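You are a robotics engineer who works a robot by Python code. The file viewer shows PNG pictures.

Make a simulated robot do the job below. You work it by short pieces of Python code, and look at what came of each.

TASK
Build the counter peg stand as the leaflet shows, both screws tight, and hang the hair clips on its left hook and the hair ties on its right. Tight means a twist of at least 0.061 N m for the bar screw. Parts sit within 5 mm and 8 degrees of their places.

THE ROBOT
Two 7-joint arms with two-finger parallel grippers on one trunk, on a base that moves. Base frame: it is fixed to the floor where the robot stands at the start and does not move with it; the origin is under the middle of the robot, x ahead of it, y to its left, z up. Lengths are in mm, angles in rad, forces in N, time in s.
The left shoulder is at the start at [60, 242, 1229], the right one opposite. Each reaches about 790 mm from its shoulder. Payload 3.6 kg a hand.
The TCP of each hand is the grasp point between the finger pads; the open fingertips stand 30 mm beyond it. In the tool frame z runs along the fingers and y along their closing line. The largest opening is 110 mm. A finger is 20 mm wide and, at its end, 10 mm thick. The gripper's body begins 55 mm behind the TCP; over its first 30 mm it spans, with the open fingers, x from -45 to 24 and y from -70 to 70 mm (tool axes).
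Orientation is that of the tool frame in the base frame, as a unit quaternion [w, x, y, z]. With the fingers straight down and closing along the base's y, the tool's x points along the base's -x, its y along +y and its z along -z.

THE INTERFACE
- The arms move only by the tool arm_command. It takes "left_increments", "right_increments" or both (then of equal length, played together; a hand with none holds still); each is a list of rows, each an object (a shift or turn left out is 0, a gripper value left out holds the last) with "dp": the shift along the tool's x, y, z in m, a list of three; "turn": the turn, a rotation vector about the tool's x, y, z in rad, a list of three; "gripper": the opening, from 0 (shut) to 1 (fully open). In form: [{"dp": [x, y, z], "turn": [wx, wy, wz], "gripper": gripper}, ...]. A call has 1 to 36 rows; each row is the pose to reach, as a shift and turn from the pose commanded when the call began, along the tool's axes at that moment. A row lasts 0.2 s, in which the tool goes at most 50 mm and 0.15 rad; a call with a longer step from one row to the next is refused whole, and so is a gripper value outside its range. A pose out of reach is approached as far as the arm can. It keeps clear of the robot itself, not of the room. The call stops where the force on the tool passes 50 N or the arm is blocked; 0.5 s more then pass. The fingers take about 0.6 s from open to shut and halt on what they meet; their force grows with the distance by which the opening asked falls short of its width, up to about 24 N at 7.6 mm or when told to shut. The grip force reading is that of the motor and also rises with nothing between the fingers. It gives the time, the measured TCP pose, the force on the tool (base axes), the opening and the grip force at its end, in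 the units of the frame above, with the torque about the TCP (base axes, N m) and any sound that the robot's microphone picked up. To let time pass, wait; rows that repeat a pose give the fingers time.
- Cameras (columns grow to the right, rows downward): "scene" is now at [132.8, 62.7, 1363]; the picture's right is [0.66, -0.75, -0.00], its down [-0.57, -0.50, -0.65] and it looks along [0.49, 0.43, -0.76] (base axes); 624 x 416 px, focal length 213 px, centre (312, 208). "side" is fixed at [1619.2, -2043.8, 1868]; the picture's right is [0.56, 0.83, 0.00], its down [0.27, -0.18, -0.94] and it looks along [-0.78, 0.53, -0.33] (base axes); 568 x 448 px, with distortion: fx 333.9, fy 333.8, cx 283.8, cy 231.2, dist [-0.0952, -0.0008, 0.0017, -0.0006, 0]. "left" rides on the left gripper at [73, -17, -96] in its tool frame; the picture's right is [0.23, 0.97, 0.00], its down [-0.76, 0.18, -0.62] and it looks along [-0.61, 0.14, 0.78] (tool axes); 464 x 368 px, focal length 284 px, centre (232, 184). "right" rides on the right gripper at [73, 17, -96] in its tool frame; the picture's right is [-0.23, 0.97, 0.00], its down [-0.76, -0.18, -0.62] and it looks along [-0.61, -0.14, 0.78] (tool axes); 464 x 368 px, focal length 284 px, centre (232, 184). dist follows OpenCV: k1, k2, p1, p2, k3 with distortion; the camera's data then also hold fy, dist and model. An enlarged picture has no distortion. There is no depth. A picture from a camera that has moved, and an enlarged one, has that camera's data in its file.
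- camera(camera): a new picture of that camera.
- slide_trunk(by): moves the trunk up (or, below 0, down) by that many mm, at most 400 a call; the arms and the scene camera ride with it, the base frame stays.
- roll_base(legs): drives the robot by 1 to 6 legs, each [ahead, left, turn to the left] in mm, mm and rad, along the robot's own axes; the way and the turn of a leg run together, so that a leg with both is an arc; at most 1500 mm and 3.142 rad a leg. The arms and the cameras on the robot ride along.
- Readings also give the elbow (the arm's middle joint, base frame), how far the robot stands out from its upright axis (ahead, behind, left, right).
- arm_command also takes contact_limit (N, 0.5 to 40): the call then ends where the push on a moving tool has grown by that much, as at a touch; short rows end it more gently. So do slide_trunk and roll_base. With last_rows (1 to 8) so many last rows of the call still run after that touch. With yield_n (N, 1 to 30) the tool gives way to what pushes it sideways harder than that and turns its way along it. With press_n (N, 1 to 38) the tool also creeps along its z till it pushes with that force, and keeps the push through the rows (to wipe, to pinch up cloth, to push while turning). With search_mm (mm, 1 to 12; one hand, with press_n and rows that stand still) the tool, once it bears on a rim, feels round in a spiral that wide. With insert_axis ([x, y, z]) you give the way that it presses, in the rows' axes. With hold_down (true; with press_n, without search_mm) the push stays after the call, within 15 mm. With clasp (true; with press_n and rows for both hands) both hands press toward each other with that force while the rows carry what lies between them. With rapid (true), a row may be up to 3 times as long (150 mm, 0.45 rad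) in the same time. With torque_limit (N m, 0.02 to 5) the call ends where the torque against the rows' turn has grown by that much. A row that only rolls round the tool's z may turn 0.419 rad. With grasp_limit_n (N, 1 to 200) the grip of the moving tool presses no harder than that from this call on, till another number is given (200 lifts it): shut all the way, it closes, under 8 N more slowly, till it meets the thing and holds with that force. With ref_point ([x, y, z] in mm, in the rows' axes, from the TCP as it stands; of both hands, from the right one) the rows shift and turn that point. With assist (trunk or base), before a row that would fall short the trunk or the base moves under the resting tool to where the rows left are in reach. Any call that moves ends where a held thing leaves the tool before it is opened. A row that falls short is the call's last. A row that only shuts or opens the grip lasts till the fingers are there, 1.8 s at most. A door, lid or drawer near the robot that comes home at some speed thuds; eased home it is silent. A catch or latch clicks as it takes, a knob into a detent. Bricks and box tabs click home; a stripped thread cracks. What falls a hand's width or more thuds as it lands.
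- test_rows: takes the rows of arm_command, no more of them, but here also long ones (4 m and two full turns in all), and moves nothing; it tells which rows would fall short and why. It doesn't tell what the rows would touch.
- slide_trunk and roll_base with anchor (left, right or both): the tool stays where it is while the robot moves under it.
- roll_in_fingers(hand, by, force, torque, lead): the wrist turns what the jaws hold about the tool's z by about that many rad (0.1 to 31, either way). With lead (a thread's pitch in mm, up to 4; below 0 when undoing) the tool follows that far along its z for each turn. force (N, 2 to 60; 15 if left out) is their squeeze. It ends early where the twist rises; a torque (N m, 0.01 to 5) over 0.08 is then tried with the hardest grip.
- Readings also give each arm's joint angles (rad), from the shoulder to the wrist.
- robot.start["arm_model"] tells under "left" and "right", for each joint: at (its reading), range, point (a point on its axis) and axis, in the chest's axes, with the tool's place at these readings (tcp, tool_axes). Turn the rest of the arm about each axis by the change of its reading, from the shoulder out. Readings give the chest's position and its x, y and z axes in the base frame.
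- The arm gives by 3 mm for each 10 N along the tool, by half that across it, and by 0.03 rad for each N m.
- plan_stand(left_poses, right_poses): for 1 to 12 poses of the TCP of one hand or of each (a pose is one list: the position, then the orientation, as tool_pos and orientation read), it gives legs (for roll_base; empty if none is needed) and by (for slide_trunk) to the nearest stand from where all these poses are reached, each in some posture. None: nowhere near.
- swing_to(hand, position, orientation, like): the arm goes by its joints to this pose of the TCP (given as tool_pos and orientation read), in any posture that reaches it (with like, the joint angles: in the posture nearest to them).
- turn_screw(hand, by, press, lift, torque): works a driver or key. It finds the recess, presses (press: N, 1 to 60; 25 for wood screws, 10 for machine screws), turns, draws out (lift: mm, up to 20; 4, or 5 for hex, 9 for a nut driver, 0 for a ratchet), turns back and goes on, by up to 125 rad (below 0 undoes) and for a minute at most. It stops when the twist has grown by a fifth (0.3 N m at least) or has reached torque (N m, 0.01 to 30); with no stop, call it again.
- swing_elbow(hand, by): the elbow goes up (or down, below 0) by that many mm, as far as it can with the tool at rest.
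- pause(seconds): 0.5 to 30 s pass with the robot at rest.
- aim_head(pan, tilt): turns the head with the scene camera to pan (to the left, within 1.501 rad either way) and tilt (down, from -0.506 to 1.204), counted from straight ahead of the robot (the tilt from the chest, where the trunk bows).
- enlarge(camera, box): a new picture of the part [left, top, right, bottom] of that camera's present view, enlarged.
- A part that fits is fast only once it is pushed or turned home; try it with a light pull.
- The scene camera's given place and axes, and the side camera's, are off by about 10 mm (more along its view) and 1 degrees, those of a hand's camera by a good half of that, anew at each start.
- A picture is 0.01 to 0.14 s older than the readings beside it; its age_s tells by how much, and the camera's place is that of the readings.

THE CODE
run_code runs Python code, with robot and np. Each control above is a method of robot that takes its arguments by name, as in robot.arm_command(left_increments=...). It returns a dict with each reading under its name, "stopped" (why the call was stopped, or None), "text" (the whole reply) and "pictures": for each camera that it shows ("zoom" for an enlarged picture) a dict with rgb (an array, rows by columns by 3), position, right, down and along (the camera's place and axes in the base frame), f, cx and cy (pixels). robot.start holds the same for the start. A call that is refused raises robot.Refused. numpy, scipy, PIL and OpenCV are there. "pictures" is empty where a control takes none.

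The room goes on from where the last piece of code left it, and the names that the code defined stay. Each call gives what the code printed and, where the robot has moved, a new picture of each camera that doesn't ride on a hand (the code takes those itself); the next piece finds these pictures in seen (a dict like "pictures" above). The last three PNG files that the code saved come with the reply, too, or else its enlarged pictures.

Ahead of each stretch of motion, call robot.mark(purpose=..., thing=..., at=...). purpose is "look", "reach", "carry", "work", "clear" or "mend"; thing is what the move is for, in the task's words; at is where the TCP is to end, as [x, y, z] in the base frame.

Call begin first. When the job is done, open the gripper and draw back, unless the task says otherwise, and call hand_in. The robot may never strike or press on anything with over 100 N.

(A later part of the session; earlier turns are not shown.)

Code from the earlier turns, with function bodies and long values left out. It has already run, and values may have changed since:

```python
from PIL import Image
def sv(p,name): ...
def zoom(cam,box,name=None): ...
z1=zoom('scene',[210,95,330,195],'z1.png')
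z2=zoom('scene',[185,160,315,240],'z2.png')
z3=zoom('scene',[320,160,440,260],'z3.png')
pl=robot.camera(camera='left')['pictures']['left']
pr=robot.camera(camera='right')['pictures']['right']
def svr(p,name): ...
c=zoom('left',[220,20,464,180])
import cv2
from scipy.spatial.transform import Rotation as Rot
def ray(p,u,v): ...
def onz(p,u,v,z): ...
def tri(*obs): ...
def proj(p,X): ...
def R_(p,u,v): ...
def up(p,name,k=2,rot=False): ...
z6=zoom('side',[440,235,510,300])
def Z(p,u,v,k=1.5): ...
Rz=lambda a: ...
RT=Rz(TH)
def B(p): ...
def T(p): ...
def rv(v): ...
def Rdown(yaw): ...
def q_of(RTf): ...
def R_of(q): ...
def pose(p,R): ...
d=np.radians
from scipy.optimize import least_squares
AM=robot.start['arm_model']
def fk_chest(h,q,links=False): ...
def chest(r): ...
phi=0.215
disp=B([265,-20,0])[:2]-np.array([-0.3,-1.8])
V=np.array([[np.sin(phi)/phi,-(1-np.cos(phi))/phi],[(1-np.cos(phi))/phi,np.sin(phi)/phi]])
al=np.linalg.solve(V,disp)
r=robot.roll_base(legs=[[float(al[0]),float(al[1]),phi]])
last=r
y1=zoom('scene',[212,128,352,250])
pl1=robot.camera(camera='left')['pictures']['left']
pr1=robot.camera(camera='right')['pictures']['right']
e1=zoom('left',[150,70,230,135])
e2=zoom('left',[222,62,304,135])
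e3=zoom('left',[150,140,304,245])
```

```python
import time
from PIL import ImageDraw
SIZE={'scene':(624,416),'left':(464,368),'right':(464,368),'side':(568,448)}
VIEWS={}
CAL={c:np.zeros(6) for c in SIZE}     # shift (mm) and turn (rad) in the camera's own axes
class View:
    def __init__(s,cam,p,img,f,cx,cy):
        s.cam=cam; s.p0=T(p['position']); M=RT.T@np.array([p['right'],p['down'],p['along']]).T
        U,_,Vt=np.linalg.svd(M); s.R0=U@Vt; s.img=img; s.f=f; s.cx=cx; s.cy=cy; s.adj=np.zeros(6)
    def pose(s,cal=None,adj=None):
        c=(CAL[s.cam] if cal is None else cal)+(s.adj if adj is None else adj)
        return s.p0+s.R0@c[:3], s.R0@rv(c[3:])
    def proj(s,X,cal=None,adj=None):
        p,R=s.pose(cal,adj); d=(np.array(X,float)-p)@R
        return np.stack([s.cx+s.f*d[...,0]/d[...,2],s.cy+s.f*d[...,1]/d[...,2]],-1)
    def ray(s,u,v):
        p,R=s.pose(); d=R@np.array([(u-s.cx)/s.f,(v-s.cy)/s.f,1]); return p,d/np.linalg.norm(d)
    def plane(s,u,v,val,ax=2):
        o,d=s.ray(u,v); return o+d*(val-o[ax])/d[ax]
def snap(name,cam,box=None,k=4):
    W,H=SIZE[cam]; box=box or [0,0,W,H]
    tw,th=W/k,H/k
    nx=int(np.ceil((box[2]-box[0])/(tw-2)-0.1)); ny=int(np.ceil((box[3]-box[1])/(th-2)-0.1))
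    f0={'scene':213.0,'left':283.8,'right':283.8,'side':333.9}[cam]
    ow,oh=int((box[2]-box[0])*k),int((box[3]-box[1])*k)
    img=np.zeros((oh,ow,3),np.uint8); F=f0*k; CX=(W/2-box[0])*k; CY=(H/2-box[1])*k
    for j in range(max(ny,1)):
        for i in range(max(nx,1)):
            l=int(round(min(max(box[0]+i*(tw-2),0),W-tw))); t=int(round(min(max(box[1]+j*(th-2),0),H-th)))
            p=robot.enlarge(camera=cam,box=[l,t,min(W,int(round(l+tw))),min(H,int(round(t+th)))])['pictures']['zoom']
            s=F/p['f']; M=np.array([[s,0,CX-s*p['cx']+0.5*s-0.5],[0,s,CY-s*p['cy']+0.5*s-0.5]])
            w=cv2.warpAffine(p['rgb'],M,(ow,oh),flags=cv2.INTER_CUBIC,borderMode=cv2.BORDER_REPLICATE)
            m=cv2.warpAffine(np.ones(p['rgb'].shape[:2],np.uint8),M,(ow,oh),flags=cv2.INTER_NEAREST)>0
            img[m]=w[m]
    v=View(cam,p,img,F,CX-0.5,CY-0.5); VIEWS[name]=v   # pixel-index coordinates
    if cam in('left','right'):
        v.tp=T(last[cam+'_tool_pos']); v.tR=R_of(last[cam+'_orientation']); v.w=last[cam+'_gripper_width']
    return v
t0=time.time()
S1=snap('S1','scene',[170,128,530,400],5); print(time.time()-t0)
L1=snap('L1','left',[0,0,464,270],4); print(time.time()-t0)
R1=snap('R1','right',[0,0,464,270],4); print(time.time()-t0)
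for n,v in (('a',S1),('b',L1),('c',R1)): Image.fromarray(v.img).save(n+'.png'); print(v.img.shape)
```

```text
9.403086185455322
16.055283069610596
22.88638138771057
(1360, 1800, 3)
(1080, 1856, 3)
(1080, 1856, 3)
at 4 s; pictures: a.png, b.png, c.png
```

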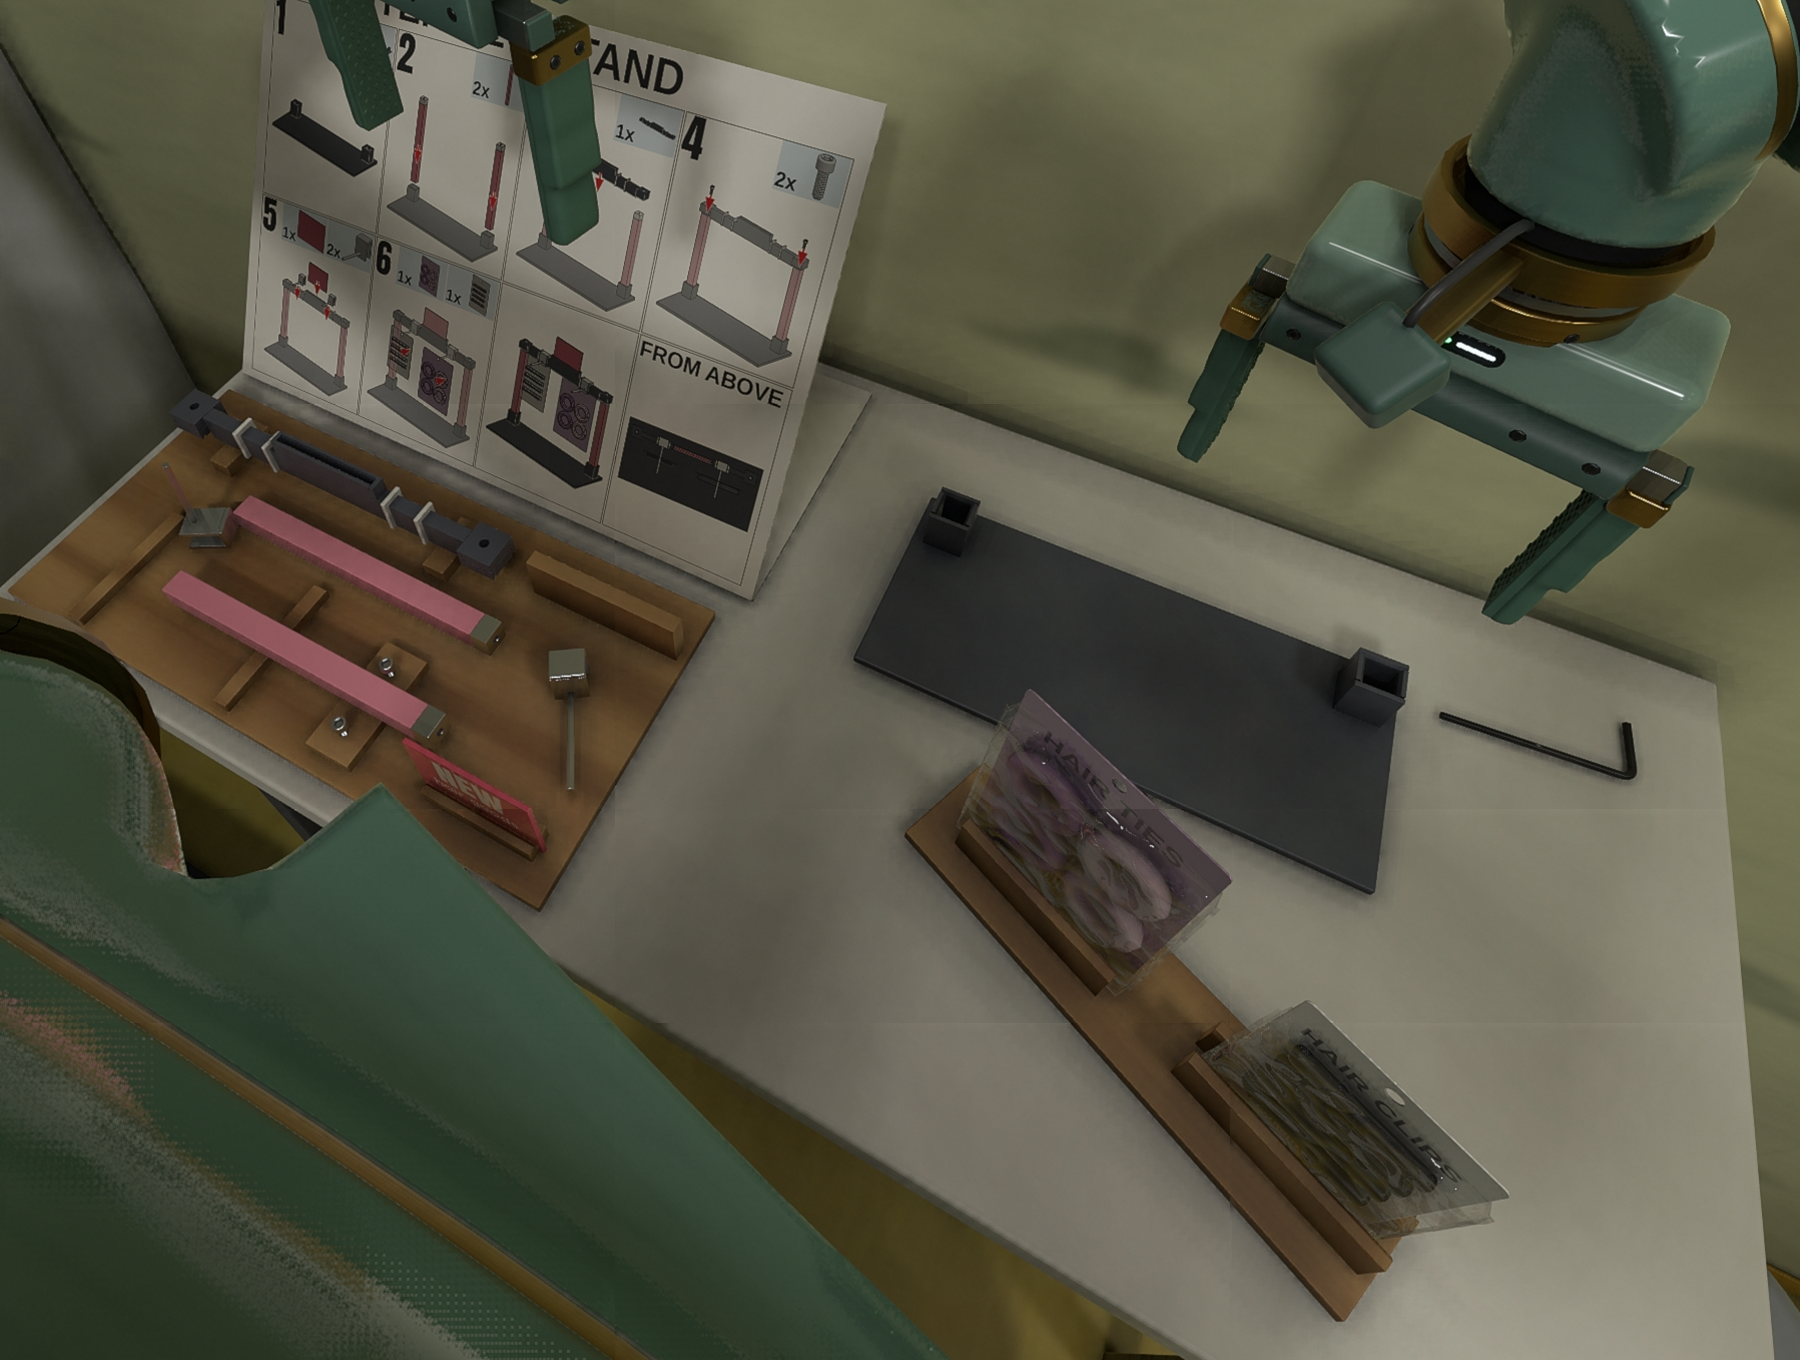

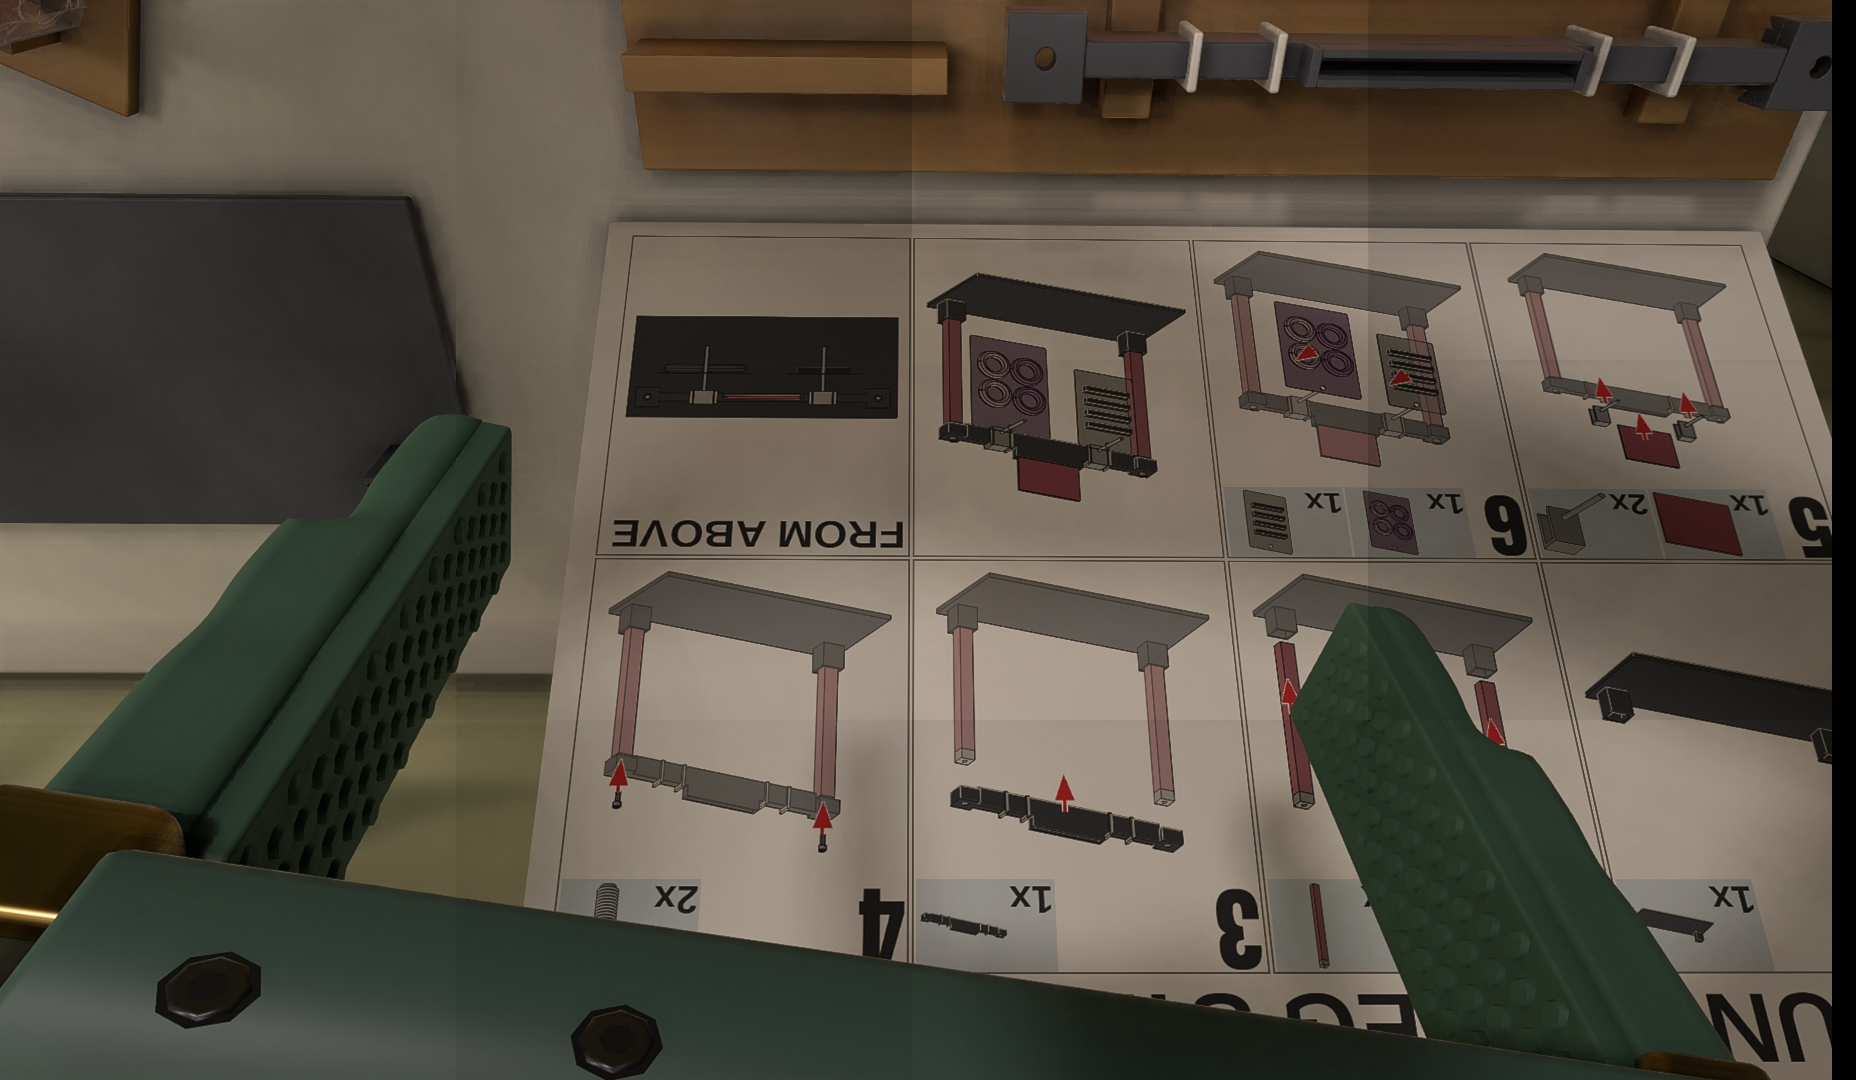

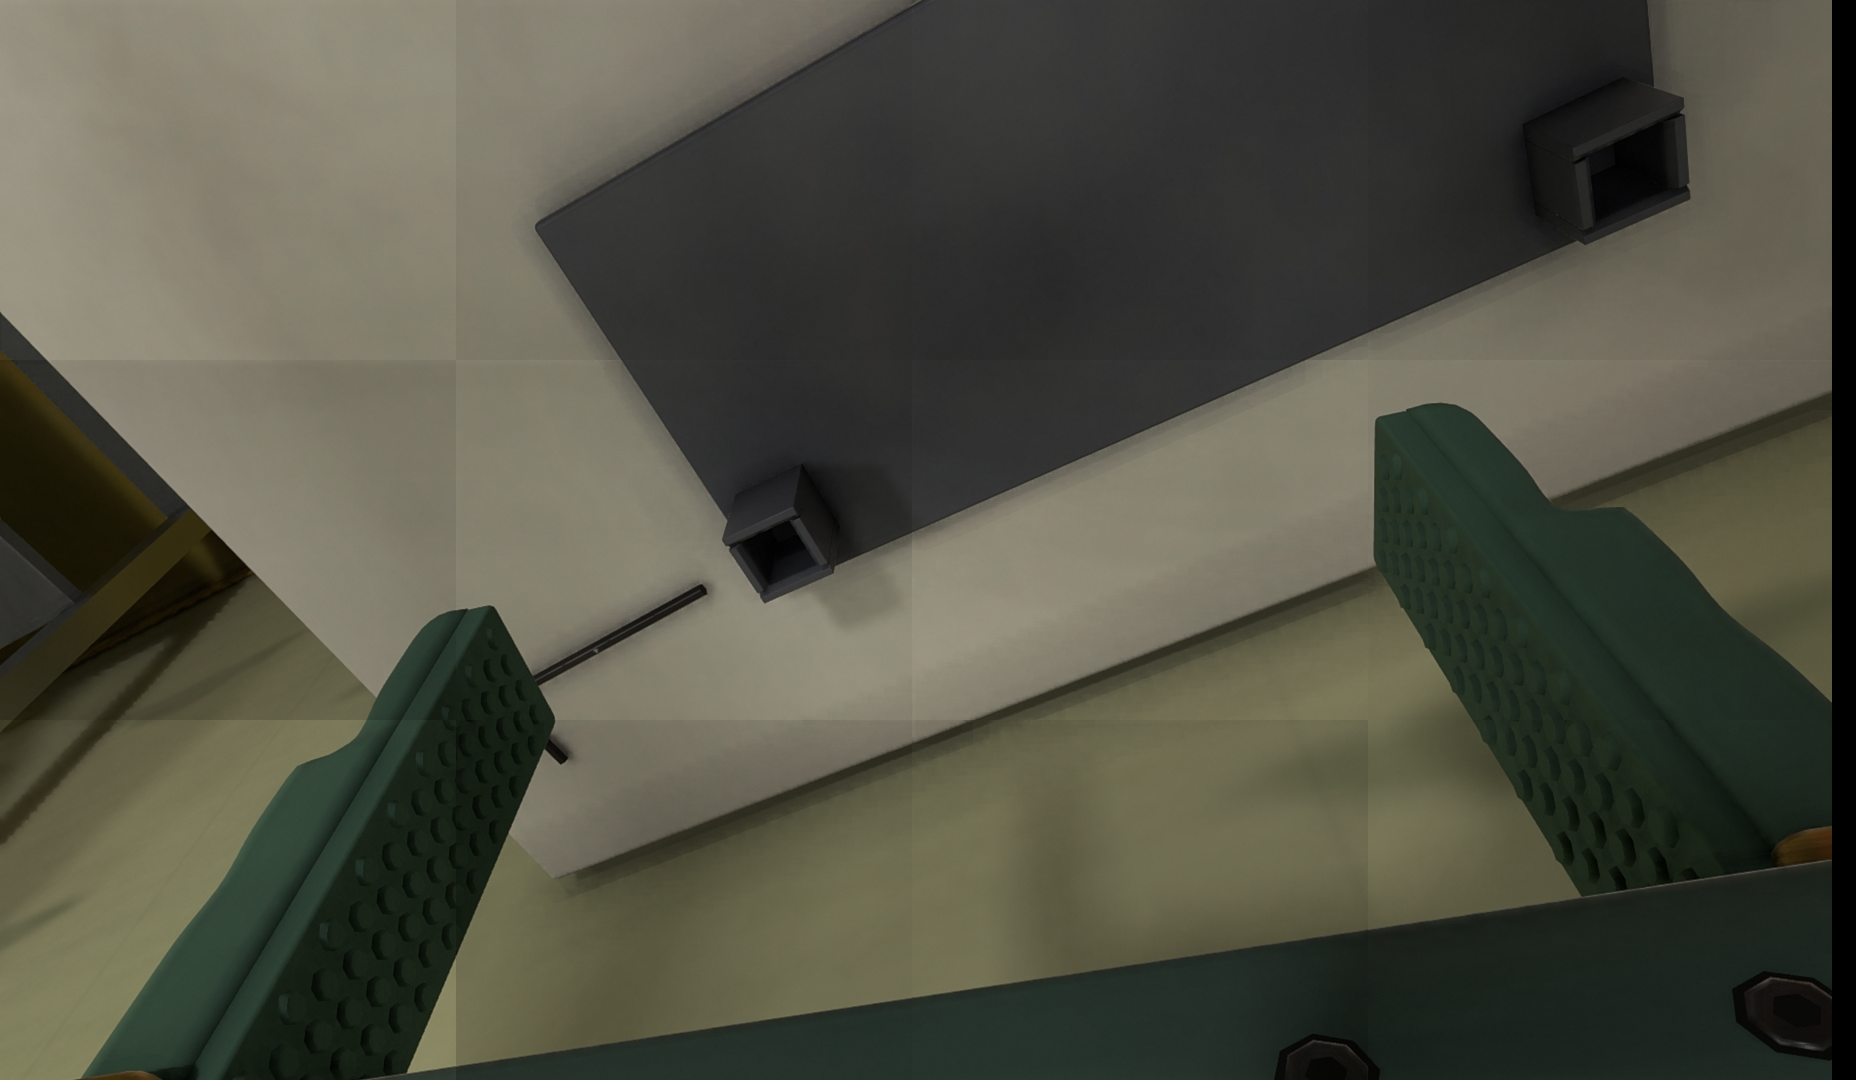

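```python
def oldview(name,cam,p):
    v=View(cam,p,p['rgb'],p['f'],p['cx']-0.5,p['cy']-0.5); VIEWS[name]=v; return v
for n,cam,p in (('z1','scene',z1),('z2','scene',z2),('z3','scene',z3),('c0','left',c),('pl0','left',pl),('pr0','right',pr),('z6','side',z6)): oldview(n,cam,p)
OBS={
'lfBR':{'S1':(753,599),'L1':(610,223),'z1':(499,396)},
'lfBL':{'S1':(243,372),'L1':(1761,232),'z1':(99,322)},
'lfTR':{'S1':(886,104),'z1':(543,38)},
'lfiBR':{'S1':(742,582),'L1':(633,236)},
'barR':{'S1':(484,543),'L1':(1045,58),'z2':(414,142),'c0':(463-267,367-95)},
'barL':{'S1':(195,407),'L1':(1820,66),'z2':(140,92)},
'trBR':{'S1':(714,610),'L1':(645,169),'z2':(597,170),'c0':(463-413,367-57)},
'trBL':{'S1':(229,390),'L1':(1772,179)},
'trFR':{'S1':(540,908),'z2':(521,361),'c0':(463-456,367-252)},
'bFL':{'S1':(854,657),'L1':(410,199),'z3':(113,143),'pl0':(204,178)},
'bFR':{'S1':(1375,889),'R1':(536,228)},
'sL_BL':{'S1':(943,487),'R1':(1690,197),'z3':(149,38)},'sL_BR':{'S1':(980,499),'R1':(1584,243),'z3':(174,41)},
'sL_FR':{'S1':(967,527),'R1':(1574,152)},'sL_FL':{'S1':(929,513),'R1':(1684,100)},
'sR_BL':{'S1':(1361,648),'R1':(834,571),'z3':(412,78)},'sR_BR':{'S1':(1409,665),'R1':(765,601),'z3':(441,82)},
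'sR_FR':{'S1':(1403,702),'R1':(724,540)},'sR_FL':{'S1':(1351,683),'R1':(797,508)},
'key1':{'S1':(1441,715),'R1':(705,589)},'key2':{'S1':(1626,723),'R1':(564,760)},
'tBR':{'S1':(1716,683),'R1':(555,877)},
'scN':{'S1':(340,722),'z2':(334,274),'c0':(463-258,367-250)},'scF':{'S1':(386,663),'z2':(357,232),'c0':(463-258,367-198)},
'holdFR':{'S1':(1341,1320),'z3':(455,390),'pr0':(256,111)},
'tiehole':{'S1':(1120,785),'z3':(290,113)},
}
# fingertip inner corners: (view, sign x, sign y, pixel)
FOBS=[('L1',1,-1,(511,430)),('L1',-1,-1,(510,565)),('L1',1,1,(1350,604)),('L1',-1,1,(1291,712)),
      ('R1',1,-1,(493,607)),('R1',-1,-1,(555,720)),('R1',1,1,(1377,419)),('R1',-1,1,(1374,558))]
PTS={}; FG=np.array([10.,30.,0.])
def triv(obs):
    A=np.zeros((3,3));b=np.zeros(3);rs=[VIEWS[n].ray(*uv) for n,uv in obs.items()]
    for o,d_ in rs:
        M=np.eye(3)-np.outer(d_,d_);A+=M;b+=M@o
    x=np.linalg.solve(A,b); return x
def trie(**obs):
    x=triv(obs); return x,[round(float(np.linalg.norm(np.cross(x-o,d_))),1) for o,d_ in [VIEWS[n].ray(*uv) for n,uv in obs.items()]]
def BA(verbose=True,sadj=(0.3,0.0008)):
    global FG
    cams=['scene','left','right']; names=list(OBS)
    vs=sorted({n for o in OBS.values() for n in o}|{f[0] for f in FOBS})
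    x0=np.concatenate([CAL[c_] for c_ in cams]+[FG]+[VIEWS[n].adj for n in vs]+[triv(OBS[n]) for n in names])
    o1=21; o2=21+6*len(vs)
    byv={n:[(i,OBS[k][n]) for i,k in enumerate(names) if n in OBS[k]] for n in vs}
    def res(x,rep=False):
        cal={c_:x[6*i:6*i+6] for i,c_ in enumerate(cams)}; fg=x[18:21]; adj={n:x[o1+6*i:o1+6*i+6] for i,n in enumerate(vs)}
        P=x[o2:].reshape(-1,3); r=[]
        for n in vs:
            v=VIEWS[n]
            if byv[n]:
                e=v.proj(P[[i for i,_ in byv[n]]],cal[v.cam],adj[n])-np.array([u for _,u in byv[n]])
                r.append(e.ravel()/1.0)
                if rep:
                    print(n,'rms %.2f'%np.sqrt((e**2).mean()),[(names[i],np.round(ee,1).tolist()) for (i,_),ee in zip(byv[n],e) if np.abs(ee).max()>2.5])
            r.append(adj[n][:3]/sadj[0]); r.append(adj[n][3:]/sadj[1])
        for n,sx,sy,uv in FOBS:
            v=VIEWS[n]; X=v.tp+v.tR@np.array([sx*fg[0],sy*(v.w/2+fg[2]),fg[1]])
            e=v.proj(X,cal[v.cam],np.zeros(6))-uv; r.append(e/3.0)
            if rep and np.abs(e).max()>3: print('finger',n,sx,sy,e)
        for c_ in cams:
            k=1 if c_=='scene' else 0.55
            r.append(cal[c_][:3]/(8*k)); r.append(cal[c_][3:]/(0.014*k))
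        r.append((fg-[10,30,0])/[1,0.7,0.7])
        return np.concatenate(r)
    sc=np.concatenate([[1,1,1,.002,.002,.002]*3,[1,1,1],[1,1,1,.002,.002,.002]*len(vs),np.ones(3*len(names))])
    s=least_squares(res,x0,x_scale=sc,loss='soft_l1',f_scale=2.0); x=s.x
    for i,c_ in enumerate(cams): CAL[c_]=x[6*i:6*i+6].copy()
    FG=x[18:21].copy()
    for i,n in enumerate(vs): VIEWS[n].adj=x[o1+6*i:o1+6*i+6].copy()
    for i,n in enumerate(names): PTS[n]=x[o2+3*i:o2+3*i+3].copy()
    sd=np.sqrt(np.diag(np.linalg.inv(s.jac.T@s.jac)))
    if verbose:
        res(x,True)
        for i,c_ in enumerate(cams): print(c_,CAL[c_][:3],np.degrees(CAL[c_][3:]).round(2).tolist(),'sd',sd[6*i:6*i+3])
        print('FG',FG)
        for i,n in enumerate(names):
            if not n.startswith('_'): print(n,PTS[n],sd[o2+3*i:o2+3*i+3])
BA()
```

```text
L1 rms 0.32 []
R1 rms 0.37 []
S1 rms 0.59 []
c0 rms 0.50 []
pl0 rms 0.42 []
pr0 rms 1.51 []
z1 rms 0.51 []
z2 rms 0.48 []
z3 rms 0.45 []
scene [  7.8  -5.2 -31.3] [0.66, -0.67, 1.24] sd [1.9 2.5 1.8]
left [-2.2 -0.5 -5.4] [-0.41, 0.39, 0.04] sd [0.6 0.7 1.8]
right [-0.2 -1.5  4. ] [0.12, -0.21, 0.16] sd [1.  0.9 1.7]
FG [ 9.4 30.1 -0.2]
lfBR [709.2 132.5 818.6] [1.6 1.2 2.4]
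lfBL [720.7 554.5 819.9] [1.9 2.5 3.9]
lfTR [ 856.5  128.5 1081.6] [5.3 1.9 3.7]
lfiBR [711.7 142.1 827.5] [1.6 1.2 2.7]
barR [654.7 285.4 856.1] [1.4 0.9 2.5]
barL [661.8 526.8 855. ] [1.5 1.9 3.3]
trBR [690.5 149.5 822.2] [1.5 1.1 2.4]
trBL [703.1 551.7 818.2] [2.  3.2 4.7]
trFR [500.4 153.6 822.1] [1.5 1.1 2.9]
bFL [699.2  62.9 820.3] [1.6 1.2 2.3]
bFR [ 690.2 -216.2  824.3] [1.6 1.4 2.6]
sL_BL [815.1  51.9 852.8] [1.9 1.2 2.7]
sL_BR [814.6  27.5 852.7] [1.8 1.2 2.6]
sL_FR [791.6  28.5 852.4] [1.8 1.2 2.9]
sL_FL [791.7  52.7 853.1] [1.8 1.2 2.9]
sR_BL [ 807.5 -188.8  852.9] [1.8 1.4 2.9]
sR_BR [ 806.  -212.5  854.6] [1.8 1.5 2.8]
sR_FR [ 783.  -212.   853.1] [1.9 1.7 3.3]
sR_FL [ 785.8 -188.5  849.1] [1.9 1.5 3.4]
key1 [ 810.8 -245.6  814.7] [2.5 2.  3.8]
key2 [ 846.  -334.2  820. ] [3.1 2.6 4.2]
tBR [ 898.3 -383.2  814.9] [4.1 3.2 4.9]
scN [530.4 299.4 839.4] [1.6 1.3 3.2]
scF [569.6 297.9 841.5] [1.7 1.4 3.1]
holdFR [ 511.  -219.5  818.4] [1.9 1.5 3.1]
tiehole [620.2 -71.8 957.2] [1.9 1.1 2.7]
at 4 s; pictures: none, as the robot has not moved
```

```python
def C0(u,v): return (463-u,367-v)
print('near BL',trie(S1=(181,571),z2=(167,201),c0=C0(49,250)))
print('near FL',trie(S1=(163,589),z2=(160,216),c0=C0(47,269)))
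print('near BR',trie(S1=(446,713),c0=C0(323,196)))
print('near FR',trie(S1=(428,736),c0=C0(326,216)))
print('far BL',trie(S1=(249,495),z2=(205,149),c0=C0(63,174)))
print('far FL',trie(S1=(233,512),z2=(197,162),c0=C0(60,192)))
print('far BR',trie(S1=(501,623),z2=(438,194),c0=C0(310,131)))
print('far FR',trie(S1=(486,643),z2=(433,209),c0=C0(312,148)))
print('sign TL',trie(S1=(403,739),z2=(398,253),c0=C0(327,214)))
print('sign TR',trie(S1=(533,811),z2=(507,275),c0=C0(432,195)))
print('tie TL',trie(S1=(1031,689),z3=(231,76)),'TR',trie(S1=(1231,880),z3=(360,134)))
print('clip TL',trie(S1=(1308,1001),z3=(407,193)),'TR',trie(S1=(1509,1195),z3=(519,244)))

from scipy.spatial.transform import Slerp
def cur(h): return T(last[h+'_tool_pos']),R_of(last[h+'_orientation'])
def ang(Ra,Rb): return np.linalg.norm(Rot.from_matrix(Ra.T@Rb).as_rotvec())
def dense(start,wps,blend):
    P=[np.array(start[0],float)]+[np.array(w[0],float) for w in wps]; Rs=[start[1]]+[w[1] for w in wps]
    def at(i,t): return P[i]+(P[i+1]-P[i])*t, Rs[i]@rv(Rot.from_matrix(Rs[i].T@Rs[i+1]).as_rotvec()*t)
    n=len(wps); Ls=[max(np.linalg.norm(P[i+1]-P[i]),ang(Rs[i],Rs[i+1])*200,1e-6) for i in range(n)]
    out=[]
    for i in range(n):
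        a=0 if i==0 else min(0.5,blend/Ls[i]); b=1 if i==n-1 else 1-min(0.5,blend/Ls[i])
        for t in np.linspace(a,b,40): out.append(at(i,t)+(i+t,))
        if i<n-1:
            a2=min(0.5,blend/Ls[i+1])
            for s in np.linspace(0,1,22)[1:-1]:
                p1,R1_=at(i,b+(1-b)*s); p2,R2_=at(i+1,a2*s)
                out.append((p1+(p2-p1)*s,R1_@rv(Rot.from_matrix(R1_.T@R2_).as_rotvec()*s),(1-s)*(i+b+(1-b)*s)+s*(i+1+a2*s)))
    return out
def plan(h,wps,v=42,w=0.13,blend=40,start=None,n=None,grip=None,gwin=(0,0.8)):
    start=start or cur(h); D=dense(start,wps,blend)
    s=np.concatenate([[0],np.cumsum([max(np.linalg.norm(D[i+1][0]-D[i][0])/v,ang(D[i][1],D[i+1][1])/w,1e-9) for i in range(len(D)-1)])])
    N=n or max(2,int(np.ceil(s[-1]+2)))
    k=np.arange(N)+0.5; prof=np.minimum(1,np.minimum(k,N-k)/2.0); u=np.cumsum(prof)/prof.sum()*s[-1]
    poses=[]
    for x in u:
        i=min(max(np.searchsorted(s,x)-1,0),len(D)-2); t=(x-s[i])/(s[i+1]-s[i])
        poses.append((D[i][0]+(D[i+1][0]-D[i][0])*t,D[i][1]@rv(Rot.from_matrix(D[i][1].T@D[i+1][1]).as_rotvec()*t)))
    return poses
def torows(h,poses,grip=None,gwin=(0,0.8),start=None):
    p0,R0=start or cur(h); rows=[]; g0=last[h+'_gripper_width']/110; N=len(poses)
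    for i,(p,R) in enumerate(poses):
        r={'dp':[float(x) for x in R0.T@(p-p0)/1000],'turn':[float(x) for x in Rot.from_matrix(R0.T@R).as_rotvec()]}
        if grip is not None:
            t=np.clip(((i+1)/N-gwin[0])/(gwin[1]-gwin[0]),0,1)
            if t>0: r['gripper']=float(np.clip(g0+(grip/110-g0)*t,0,1))
        rows.append(r)
    return rows
def rep(r,hs=('left','right')):
    print('t',r['clock'],'stopped:',r['stopped'])
    for h in hs:
        print(h,T(r[h+'_tool_pos']),'F',T(r[h+'_wrist_force']),'M',np.round(T(r[h+'_wrist_torque']),2).tolist(),'w',r[h+'_gripper_width'],'gf',r[h+'_gripper_force'],'q',r[h+'_joint angles'],'elb',T(r[h+'_elbow']))
    known=('clock','left_','right_','trunk travel','robot x','stands out','chest','head pan')
    for l in r['text'].splitlines():
        if not l.startswith(known): print('  >',l)
def go(left=None,right=None,gl=None,gr=None,gwin=(0,0.8),v=42,w=0.13,blend=40,test=False,**kw):
    global last
    W={h:x for h,x in(('left',left),('right',right)) if x}
    N=max(len(plan(h,x,v,w,blend)) for h,x in W.items())
    args={h+'_increments':torows(h,plan(h,x,v,w,blend,n=N),gl if h=='left' else gr,gwin) for h,x in W.items()}
    if test:
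        print(N,'rows:',robot.test_rows(**args)['text']); return
    last=robot.arm_command(**args,**kw); rep(last,list(W))
    for h,x in W.items():
        p,R=cur(h); print('  err',p-x[-1][0],np.degrees(Rot.from_matrix(R@x[-1][1].T).as_rotvec()).round(2).tolist())
    return last
def testw(h,wps):
    print(robot.test_rows(**{h+'_increments':torows(h,wps)})['text'])
def mark(purpose,thing,p): robot.mark(purpose=purpose,thing=thing,at=[float(round(x,1)) for x in B(p)])
Rx=lambda a:rv([a,0,0]); Ry=lambda a:rv([0,a,0])
YT=d(-1.8)
Rpick=Rz(YT)@Rx(d(30))@Rdown(d(-90)); print(Rpick.round(2).tolist())
RinsR=Rz(YT)@Rx(d(-90))@Rx(d(30))@Rdown(d(-90)); RinsL=Rz(d(90))@RinsR
g=np.array([550,370,852.])
testw('left',[(g-110*Rpick[:,2],Rpick),(g,Rpick),(g+[0,0,100],Rpick),(np.array([700,100,1080.]),Rx(d(-60))@Rpick),(np.array([795,-178,1000.]),RinsR),(np.array([795,-178,945.]),RinsR)])
testw('left',[(g-110*Rpick[:,2],Rpick),(g,Rpick),(g+[0,0,100],Rpick),(np.array([781,40,1000.]),RinsL),(np.array([781,40,945.]),RinsL)])
Robs=Rz(d(48))@Ry(d(-44))@Rdown(0); print(Robs.round(2).tolist())
testw('right',[(np.array([650,-275,1035.]),Robs)])
```

```text
near BL (array([564.1, 449. , 843.8]), [1.1, 0.7, 0.4])
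near FL (array([549.8, 447.8, 843.8]), [0.6, 0.6, 0.6])
near BR (array([558.5, 247.3, 845. ]), [0.1, 0.1])
near FR (array([541.8, 246.4, 848. ]), [0.9, 0.9])
far BL (array([628.3, 455.1, 838.1]), [0.4, 0.6, 0.9])
far FL (array([613. , 454.2, 838.2]), [0.4, 0.3, 0.3])
far BR (array([619.4, 253.4, 841.6]), [0.6, 0.8, 0.4])
far FR (array([604.5, 253.1, 840.7]), [0.7, 0.4, 0.5])
sign TL (array([527.7, 241.4, 881.2]), [0.6, 0.9, 1.4])
sign TR (array([526.6, 165.4, 878.2]), [1.0, 0.6, 0.5])
tie TL (array([641.3, -27.4, 965.2]), [0.5, 0.5]) TR (array([ 596.3, -115.6,  969. ]), [0.7, 0.7])
clip TL (array([ 577.7, -154.3,  939.9]), [0.2, 0.2]) TR (array([ 544.6, -219.5,  944. ]), [0.4, 0.4])
[[0.03, 1.0, 0.02], [0.87, -0.03, 0.5], [0.5, 0.0, -0.87]]
left hand would fall short: row 1, 2, 3, 4 (row 1: joint 4 at its end (1 is at the shoulder); short by 125.0 mm and 0.698 rad; another posture of the arm reaches the last pose; with assist the robot looks for a place from which the rows are in reach)
left hand would fall short: row 1, 2, 3, 4 (row 1: joint 4 at its end (1 is at the shoulder); short by 125.0 mm and 0.698 rad; another posture of the arm reaches the last pose; with assist the robot looks for a place from which the rows are in reach)
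[[-0.48, -0.74, 0.46], [-0.53, 0.67, 0.52], [-0.69, 0.0, -0.72]]
every row is in reach
at 4 s; pictures: scene, side
```

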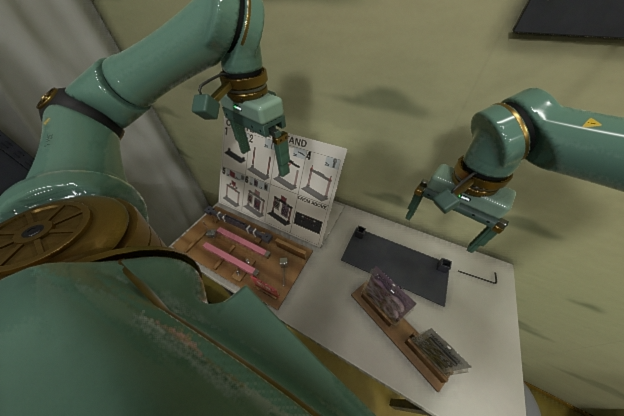

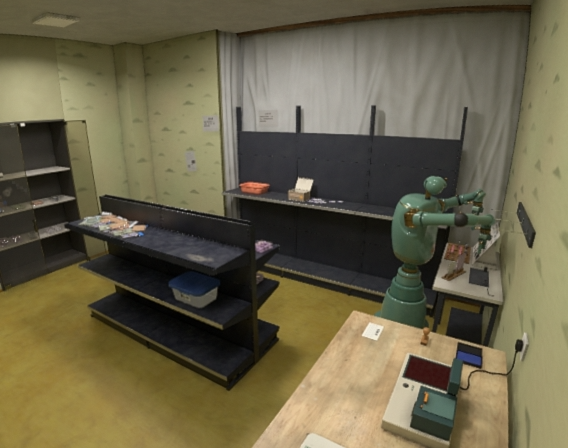

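```python
cp,cR=chest(last); print(cp,cR.round(3).tolist())
LIM={h:np.array(AM[h]['range']) for h in AM}
AX={h:np.array([np.array(a_)/np.linalg.norm(a_) for a_ in AM[h]['axis']]) for h in AM}
PT={h:np.array(AM[h]['point']) for h in AM}
def rod(a,t):
    K=np.array([[0,-a[2],a[1]],[a[2],0,-a[0]],[-a[1],a[0],0]]); return np.eye(3)+np.sin(t)*K+(1-np.cos(t))*K@K
def fkJ(h,q,ch):
    m=AM[h]; R=ch[1].copy(); t=ch[0].copy(); P=[];A=[]
    for i in range(7):
        P.append(R@PT[h][i]+t); A.append(R@AX[h][i])
        Ri=rod(AX[h][i],q[i]-m['at'][i]); t=t+R@(PT[h][i]-Ri@PT[h][i]); R=R@Ri
    p=R@np.array(m['tcp'])+t; Rt=R@np.array(m['tool_axes']).T; P=np.array(P);A=np.array(A)
    return p,Rt,np.vstack([np.cross(A,p-P).T/200,A.T]),P
def ik(h,p,R,q0,ch,it=60):
    q=np.array(q0,float); lo,hi=LIM[h].T
    for _ in range(it):
        pp,RR,J,P=fkJ(h,q,ch); e=np.concatenate([(p-pp)/200,Rot.from_matrix(R@RR.T).as_rotvec()])
        if np.linalg.norm(e)<2e-3: return q,True,P
        Jm=J.copy()
        for _k in range(3):
            dq=Jm.T@np.linalg.solve(Jm@Jm.T+1e-3*np.eye(6),e)
            bad=((q>=hi-1e-6)&(dq>0))|((q<=lo+1e-6)&(dq<0))
            if not bad.any(): break
            Jm[:,bad]=0
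        q=np.clip(q+dq*min(1,0.5/np.abs(dq).max()),lo,hi)
    return q,False,P
for j4 in (2.513,2.229,2.0,1.5,1.0,0.5):
    q=np.array(last['left_joint angles']);q[3]=j4;P=fkJ('left',q,(cp,cR))[3]; print(j4,np.linalg.norm(P[5]-P[1]).round(0),P[1])
rng=np.random.default_rng(0)
def sols(h,p,R,ch,n=60):
    out=[]
    for _ in range(n):
        q,ok,P=ik(h,np.array(p,float),R,rng.uniform(*LIM[h].T),ch)
        if ok: out.append((q,P[3]))
    return out
def showsol(name,h,p,R,ch):
    S=sols(h,p,R,ch); print(name,len(S))
    for sg in (-1,1):
        s=sorted([x for x in S if np.sign(x[0][5])==sg and x[0][2]*(1)<0.3],key=lambda x:x[1][2])
        for x in s[::max(1,len(s)//4)]: print('    ',np.round(x[0],2).tolist(),x[1].round(0))
ch=(cp+[0,0,100],cR)
showsol('pick','left',g,Rpick,ch)
showsol('insR','left',[795,-178,945],RinsR,ch)
showsol('insL','left',[781,40,945],RinsL,ch)
showsol('screwR','left',[795,-200,1070],Rdown(d(-45)),ch)
```

```text
[ 304.6  -29.4 1230.7] [[0.962, 0.25, 0.108], [-0.248, 0.968, -0.028], [-0.111, 0.0, 0.994]]
2.513 242.0 [ 383.6  199.6 1228.9]
2.229 317.0 [ 383.6  199.6 1228.9]
2.0 374.0 [ 383.6  199.6 1228.9]
1.5 479.0 [ 383.6  199.6 1228.9]
1.0 555.0 [ 383.6  199.6 1228.9]
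0.5 596.0 [ 383.6  199.6 1228.9]
pick 24
     [-0.48, 0.24, 0.23, 2.06, 0.43, -1.93, -0.79] [ 264.  314. 1063.]
     [-0.51, 0.74, -0.11, 2.06, 0.75, -1.96, -0.24] [ 327.  430. 1124.]
     [-0.08, 1.22, -0.85, 2.06, 0.94, -1.76, 0.21] [ 450.  477. 1199.]
     [1.35, 1.13, -2.57, 2.06, 0.98, -1.41, 0.57] [ 580.  433. 1257.]
     [-0.48, 0.22, 0.24, 2.06, 2.32, 1.92, 1.08] [ 263.  308. 1061.]
     [-0.42, 1.0, -0.36, 2.06, 2.8, 1.89, 1.93] [ 383.  465. 1162.]
     [-0.39, 1.04, -0.42, 2.06, 2.84, 1.87, 1.99] [ 394.  468. 1168.]
     [-0.38, 1.05, -0.44, 2.06, 2.84, 1.86, 2.0] [ 397.  469. 1170.]
     [-0.37, 1.06, -0.45, 2.06, 2.85, 1.86, 2.02] [ 399.  470. 1171.]
     [-0.36, 1.07, -0.46, 2.06, 2.86, 1.85, 2.03] [ 401.  471. 1172.]
insR 35
     [0.61, -0.24, 0.05, 1.04, 1.25, -1.55, -0.99] [ 531.   86. 1077.]
     [0.63, -0.35, 0.27, 1.04, 1.11, -1.65, -1.04] [ 523.   59. 1086.]
     [1.22, 0.3, -1.77, 1.04, 2.86, -0.5, -1.53] [ 663.  195. 1186.]
     [1.36, 0.25, -2.09, 1.04, -2.8, -0.49, -1.92] [ 676.  178. 1218.]
     [0.61, -0.26, 0.08, 1.04, -2.83, 1.56, 1.23] [ 529.   82. 1077.]
     [0.83, 0.22, -0.96, 1.04, -1.7, 0.89, 1.67] [ 606.  190. 1108.]
     [1.02, 0.3, -1.36, 1.04, -1.2, 0.66, 1.63] [ 637.  202. 1145.]
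     [1.28, 0.28, -1.91, 1.04, -0.26, 0.48, 1.2] [ 669.  189. 1200.]
     [1.54, 0.08, -2.57, 1.04, 0.87, 0.67, 0.48] [ 682.  133. 1260.]
insL 22
     [0.02, 0.1, -0.39, 1.88, -0.33, -1.09, 1.1] [ 387.  220. 1016.]
     [-0.07, -0.25, -0.09, 1.88, -0.37, -0.82, 0.57] [ 339.  128. 1027.]
     [-0.07, -0.37, -0.0, 1.88, -0.34, -0.74, 0.39] [ 332.   98. 1037.]
     [1.11, 0.63, -1.89, 1.88, 0.38, -1.78, 2.55] [ 637.  300. 1175.]
     [1.47, 0.43, -2.38, 1.88, 0.63, -1.81, 2.97] [ 684.  237. 1247.]
     [0.61, 0.63, -1.26, 1.88, 2.26, 1.61, -2.04] [ 555.  322. 1097.]
     [0.72, 0.65, -1.4, 1.88, 2.29, 1.66, -1.97] [ 576.  322. 1114.]
     [1.14, 0.62, -1.93, 1.88, 2.43, 1.78, -1.67] [ 642.  297. 1180.]
     [1.36, 0.51, -2.23, 1.88, 2.55, 1.81, -1.45] [ 672.  263. 1223.]
screwR 21
     [1.16, -0.37, -0.47, 0.78, 1.11, -2.34, 0.95] [ 605.   13. 1209.]
     [1.18, -0.34, -0.54, 0.78, 1.19, -2.32, 0.97] [ 610.   18. 1212.]
     [1.19, -0.34, -0.57, 0.78, 1.21, -2.31, 0.98] [ 612.   19. 1212.]
     [1.5, -0.14, -1.47, 0.78, 1.95, -1.85, 0.97] [ 656.   54. 1278.]
     [1.78, -0.22, -2.17, 0.78, 2.53, -1.46, 0.75] [ 651.   37. 1343.]
     [1.15, -0.4, -0.39, 0.78, 2.42, 2.35, 2.31] [ 600.    8. 1208.]
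     [1.15, -0.4, -0.39, 0.78, 2.42, 2.35, 2.31] [ 600.    7. 1208.]
     [1.36, -0.18, -1.13, 0.78, -2.84, 2.06, 2.77] [ 645.   47. 1247.]
     [1.38, -0.17, -1.18, 0.78, -2.77, 2.03, 2.8] [ 647.   49. 1251.]
at 4 s; pictures: none, as the robot has not moved
```

```python
mark('reach','first post',cur('left')[0]+[0,0,100])
last=robot.slide_trunk(by=100); rep(last); ch=chest(last); print(ch[0],ch[1].round(3).tolist(),last['trunk travel left (down, up)'])
g=np.array([552,362,862.])
testw('left',[(g-110*Rpick[:,2],Rpick),(g,Rpick),(g+[0,0,80],Rpick),(np.array([700,100,1080.]),Rx(d(-60))@Rpick),(np.array([795,-178,1000.]),RinsR),(np.array([795,-178,945.]),RinsR)])
testw('left',[(g-110*Rpick[:,2],Rpick),(g,Rpick),(g+[0,0,80],Rpick),(np.array([781,40,1000.]),RinsL),(np.array([781,40,945.]),RinsL)])
testw('left',[(np.array([795,-200,1120.]),Rdown(d(-45))),(np.array([795,-200,1060.]),Rdown(d(-45)))])
```

```text
t 5.4 stopped: None
left [ 674.3  248.9 1259.2] F [0.8 0.3 0.1] M [0.01, -0.03, -0.01] w 110.1 gf 0.1 q [1.688, 1.368, -1.218, 2.157, 2.777, -2.457, 1.787] elb [ 525.6  475.5 1346.1]
right [ 731.9 -114.4 1159.5] F [ 0.2 -0.4  0.5] M [0.0, 0.07, -0.03] w 109.7 gf 0.1 q [1.897, 0.04, -1.913, 1.311, -1.682, 1.597, -2.436] elb [ 538.6 -323.  1407.7]
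[ 284.2  -23.6 1332.2] [[0.967, 0.25, 0.048], [-0.249, 0.968, -0.012], [-0.05, -0.0, 0.999]] [-444.0, 319.0]
every row is in reach
every row is in reach
left hand would fall short: row 1, 2 (row 1: the arm would meet the other arm; short by 200.0 mm and 0.209 rad; the last pose is in reach with the trunk moved by -300.0 mm; with assist the robot looks for a place from which the rows are in reach)
at 5 s; pictures: scene, side
```

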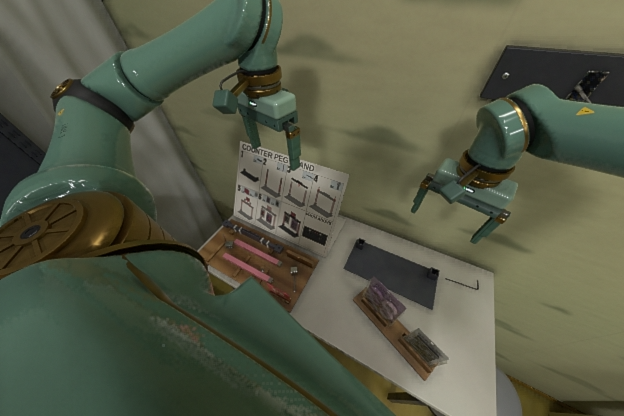

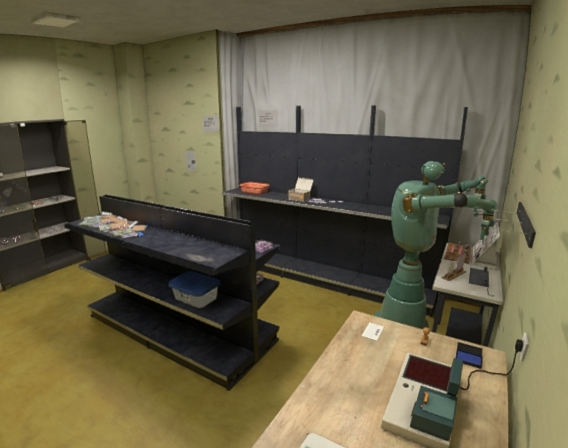

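```python
S2=snap('S2','scene',[200,135,500,385],5)
L2=snap('L2','left',[0,0,456,270],4)
R2=snap('R2','right',[0,0,456,270],4)
def ortho(v,o,ex,ey,w,h,s=0.25):
    # image of the plane o+ex*x+ey*y, s mm a pixel
    src=np.float32([[0,0],[w,0],[w,h],[0,h]]); dst=np.float32(v.proj([o+ex*x*s+ey*y*s for x,y in src]))
    H=cv2.getPerspectiveTransform(src,dst)
    return cv2.warpPerspective(v.img,H,(w,h),flags=cv2.INTER_LINEAR|cv2.WARP_INVERSE_MAP)
LO=PTS['lfBL'].copy(); LX=PTS['lfBR']-LO; LX/=np.linalg.norm(LX); LY=PTS['lfTR']-PTS['lfBR']; LY-=LX*(LY@LX); LY/=np.linalg.norm(LY)
def gray(im): return cv2.cvtColor(im,cv2.COLOR_RGB2GRAY).astype(np.float32)
def locn(g,s=12):
    m=cv2.GaussianBlur(g,(0,0),s*2); return cv2.GaussianBlur(g,(0,0),2)/(m+8)
LREF=locn(gray(ortho(S1,LO,LX,LY,1700,1220)))
LREF1=locn(gray(ortho(L1,LO,LX,LY,1700,1220)))
msk=np.zeros(LREF.shape,np.uint8); msk[70:1060,70:1630]=1
fe=cv2.goodFeaturesToTrack(cv2.GaussianBlur(LREF,(0,0),3),45,0.03,110,mask=msk,blockSize=25).reshape(-1,2).astype(int)
LF={}
for i,(x,y) in enumerate(fe):
    a_=LREF[y-40:y+41,x-40:x+41]; m=cv2.matchTemplate(LREF1[y-60:y+61,x-60:x+61],a_,cv2.TM_CCOEFF_NORMED)
    if m.max()>0.85: LF['_l%d'%i]=(x,y,a_); OBS['_l%d'%i]={'S1':tuple(S1.proj(LO+LX*x*.25+LY*y*.25))}
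def peak(m):
    j,i=np.unravel_index(m.argmax(),m.shape)
    if min(i,j)<1 or i>=m.shape[1]-1 or j>=m.shape[0]-1: return None
    sx=0.5*(m[j,i-1]-m[j,i+1])/(m[j,i-1]-2*m[j,i]+m[j,i+1]); sy=0.5*(m[j-1,i]-m[j+1,i])/(m[j-1,i]-2*m[j,i]+m[j+1,i])
    return i+sx,j+sy
def matchleaf(name,rad=28):
    v=VIEWS[name]; n=0
    for k,(x,y,a_) in LF.items():
        X=LO+LX*x*.25+LY*y*.25; p,R=v.pose()
        if (X-p)@R[:,2]<60: continue
        uv=v.proj(X)
        if not(25<uv[0]<v.img.shape[1]-25 and 25<uv[1]<v.img.shape[0]-25): continue
        w=40+rad+40; G=locn(gray(ortho(v,X-(LX+LY)*w*.25,LX,LY,2*w+1,2*w+1)))[40:-40,40:-40]
        m=cv2.matchTemplate(G,a_,cv2.TM_CCOEFF_NORMED); pk=peak(m)
        if m.max()>0.85 and pk: OBS[k][name]=tuple(v.proj(X+LX*(pk[0]-rad)*.25+LY*(pk[1]-rad)*.25)); n+=1
    print(name,n,'leaflet matches')
for n in ('L1','S2','L2','z1','R2'): matchleaf(n)
for k in list(OBS):
    if len(OBS[k])<2: del OBS[k]; LF.pop(k,None)
def overlay(name,fn,pts=None,box=None,k=1,lines=(),rot=False):
    v=VIEWS[name]; box=box or [0,0,v.img.shape[1],v.img.shape[0]]
    im=Image.fromarray(v.img).crop(box); im=im.resize((int(im.width*k),int(im.height*k)),Image.BICUBIC); D=ImageDraw.Draw(im)
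    f=lambda X:tuple((v.proj(X)+0.5-box[:2])*k-0.5)
    p,R=v.pose()
    for n,X in (pts or {}).items():
        if n.startswith('_') or (np.array(X)-p)@R[:,2]<20: continue
        u,w_=f(X); D.ellipse([u-2,w_-2,u+2,w_+2],outline=(0,255,0)); D.text((u+5,w_-5),n,fill=(255,255,0))
    for a_,b_ in lines: D.line([f(a_),f(b_)],fill=(0,255,255))
    im.save(fn)
BA(False)
for n,fn in (('S2','a.png'),('L2','b.png'),('R2','c.png')): overlay(n,fn,PTS)
print(CAL)
```

```text
L1 36 leaflet matches
S2 36 leaflet matches
L2 36 leaflet matches
z1 26 leaflet matches
R2 0 leaflet matches
{'scene': array([  7. ,  -7.7, -32. ,   0. ,  -0. ,   0. ]), 'left': array([-2.4, -0.4, -5.5, -0. ,  0. ,  0. ]), 'right': array([-0.5, -1.8,  3.7,  0. , -0. ,  0. ]), 'side': array([0., 0., 0., 0., 0., 0.])}
at 5 s; pictures: a.png, b.png, c.png
```

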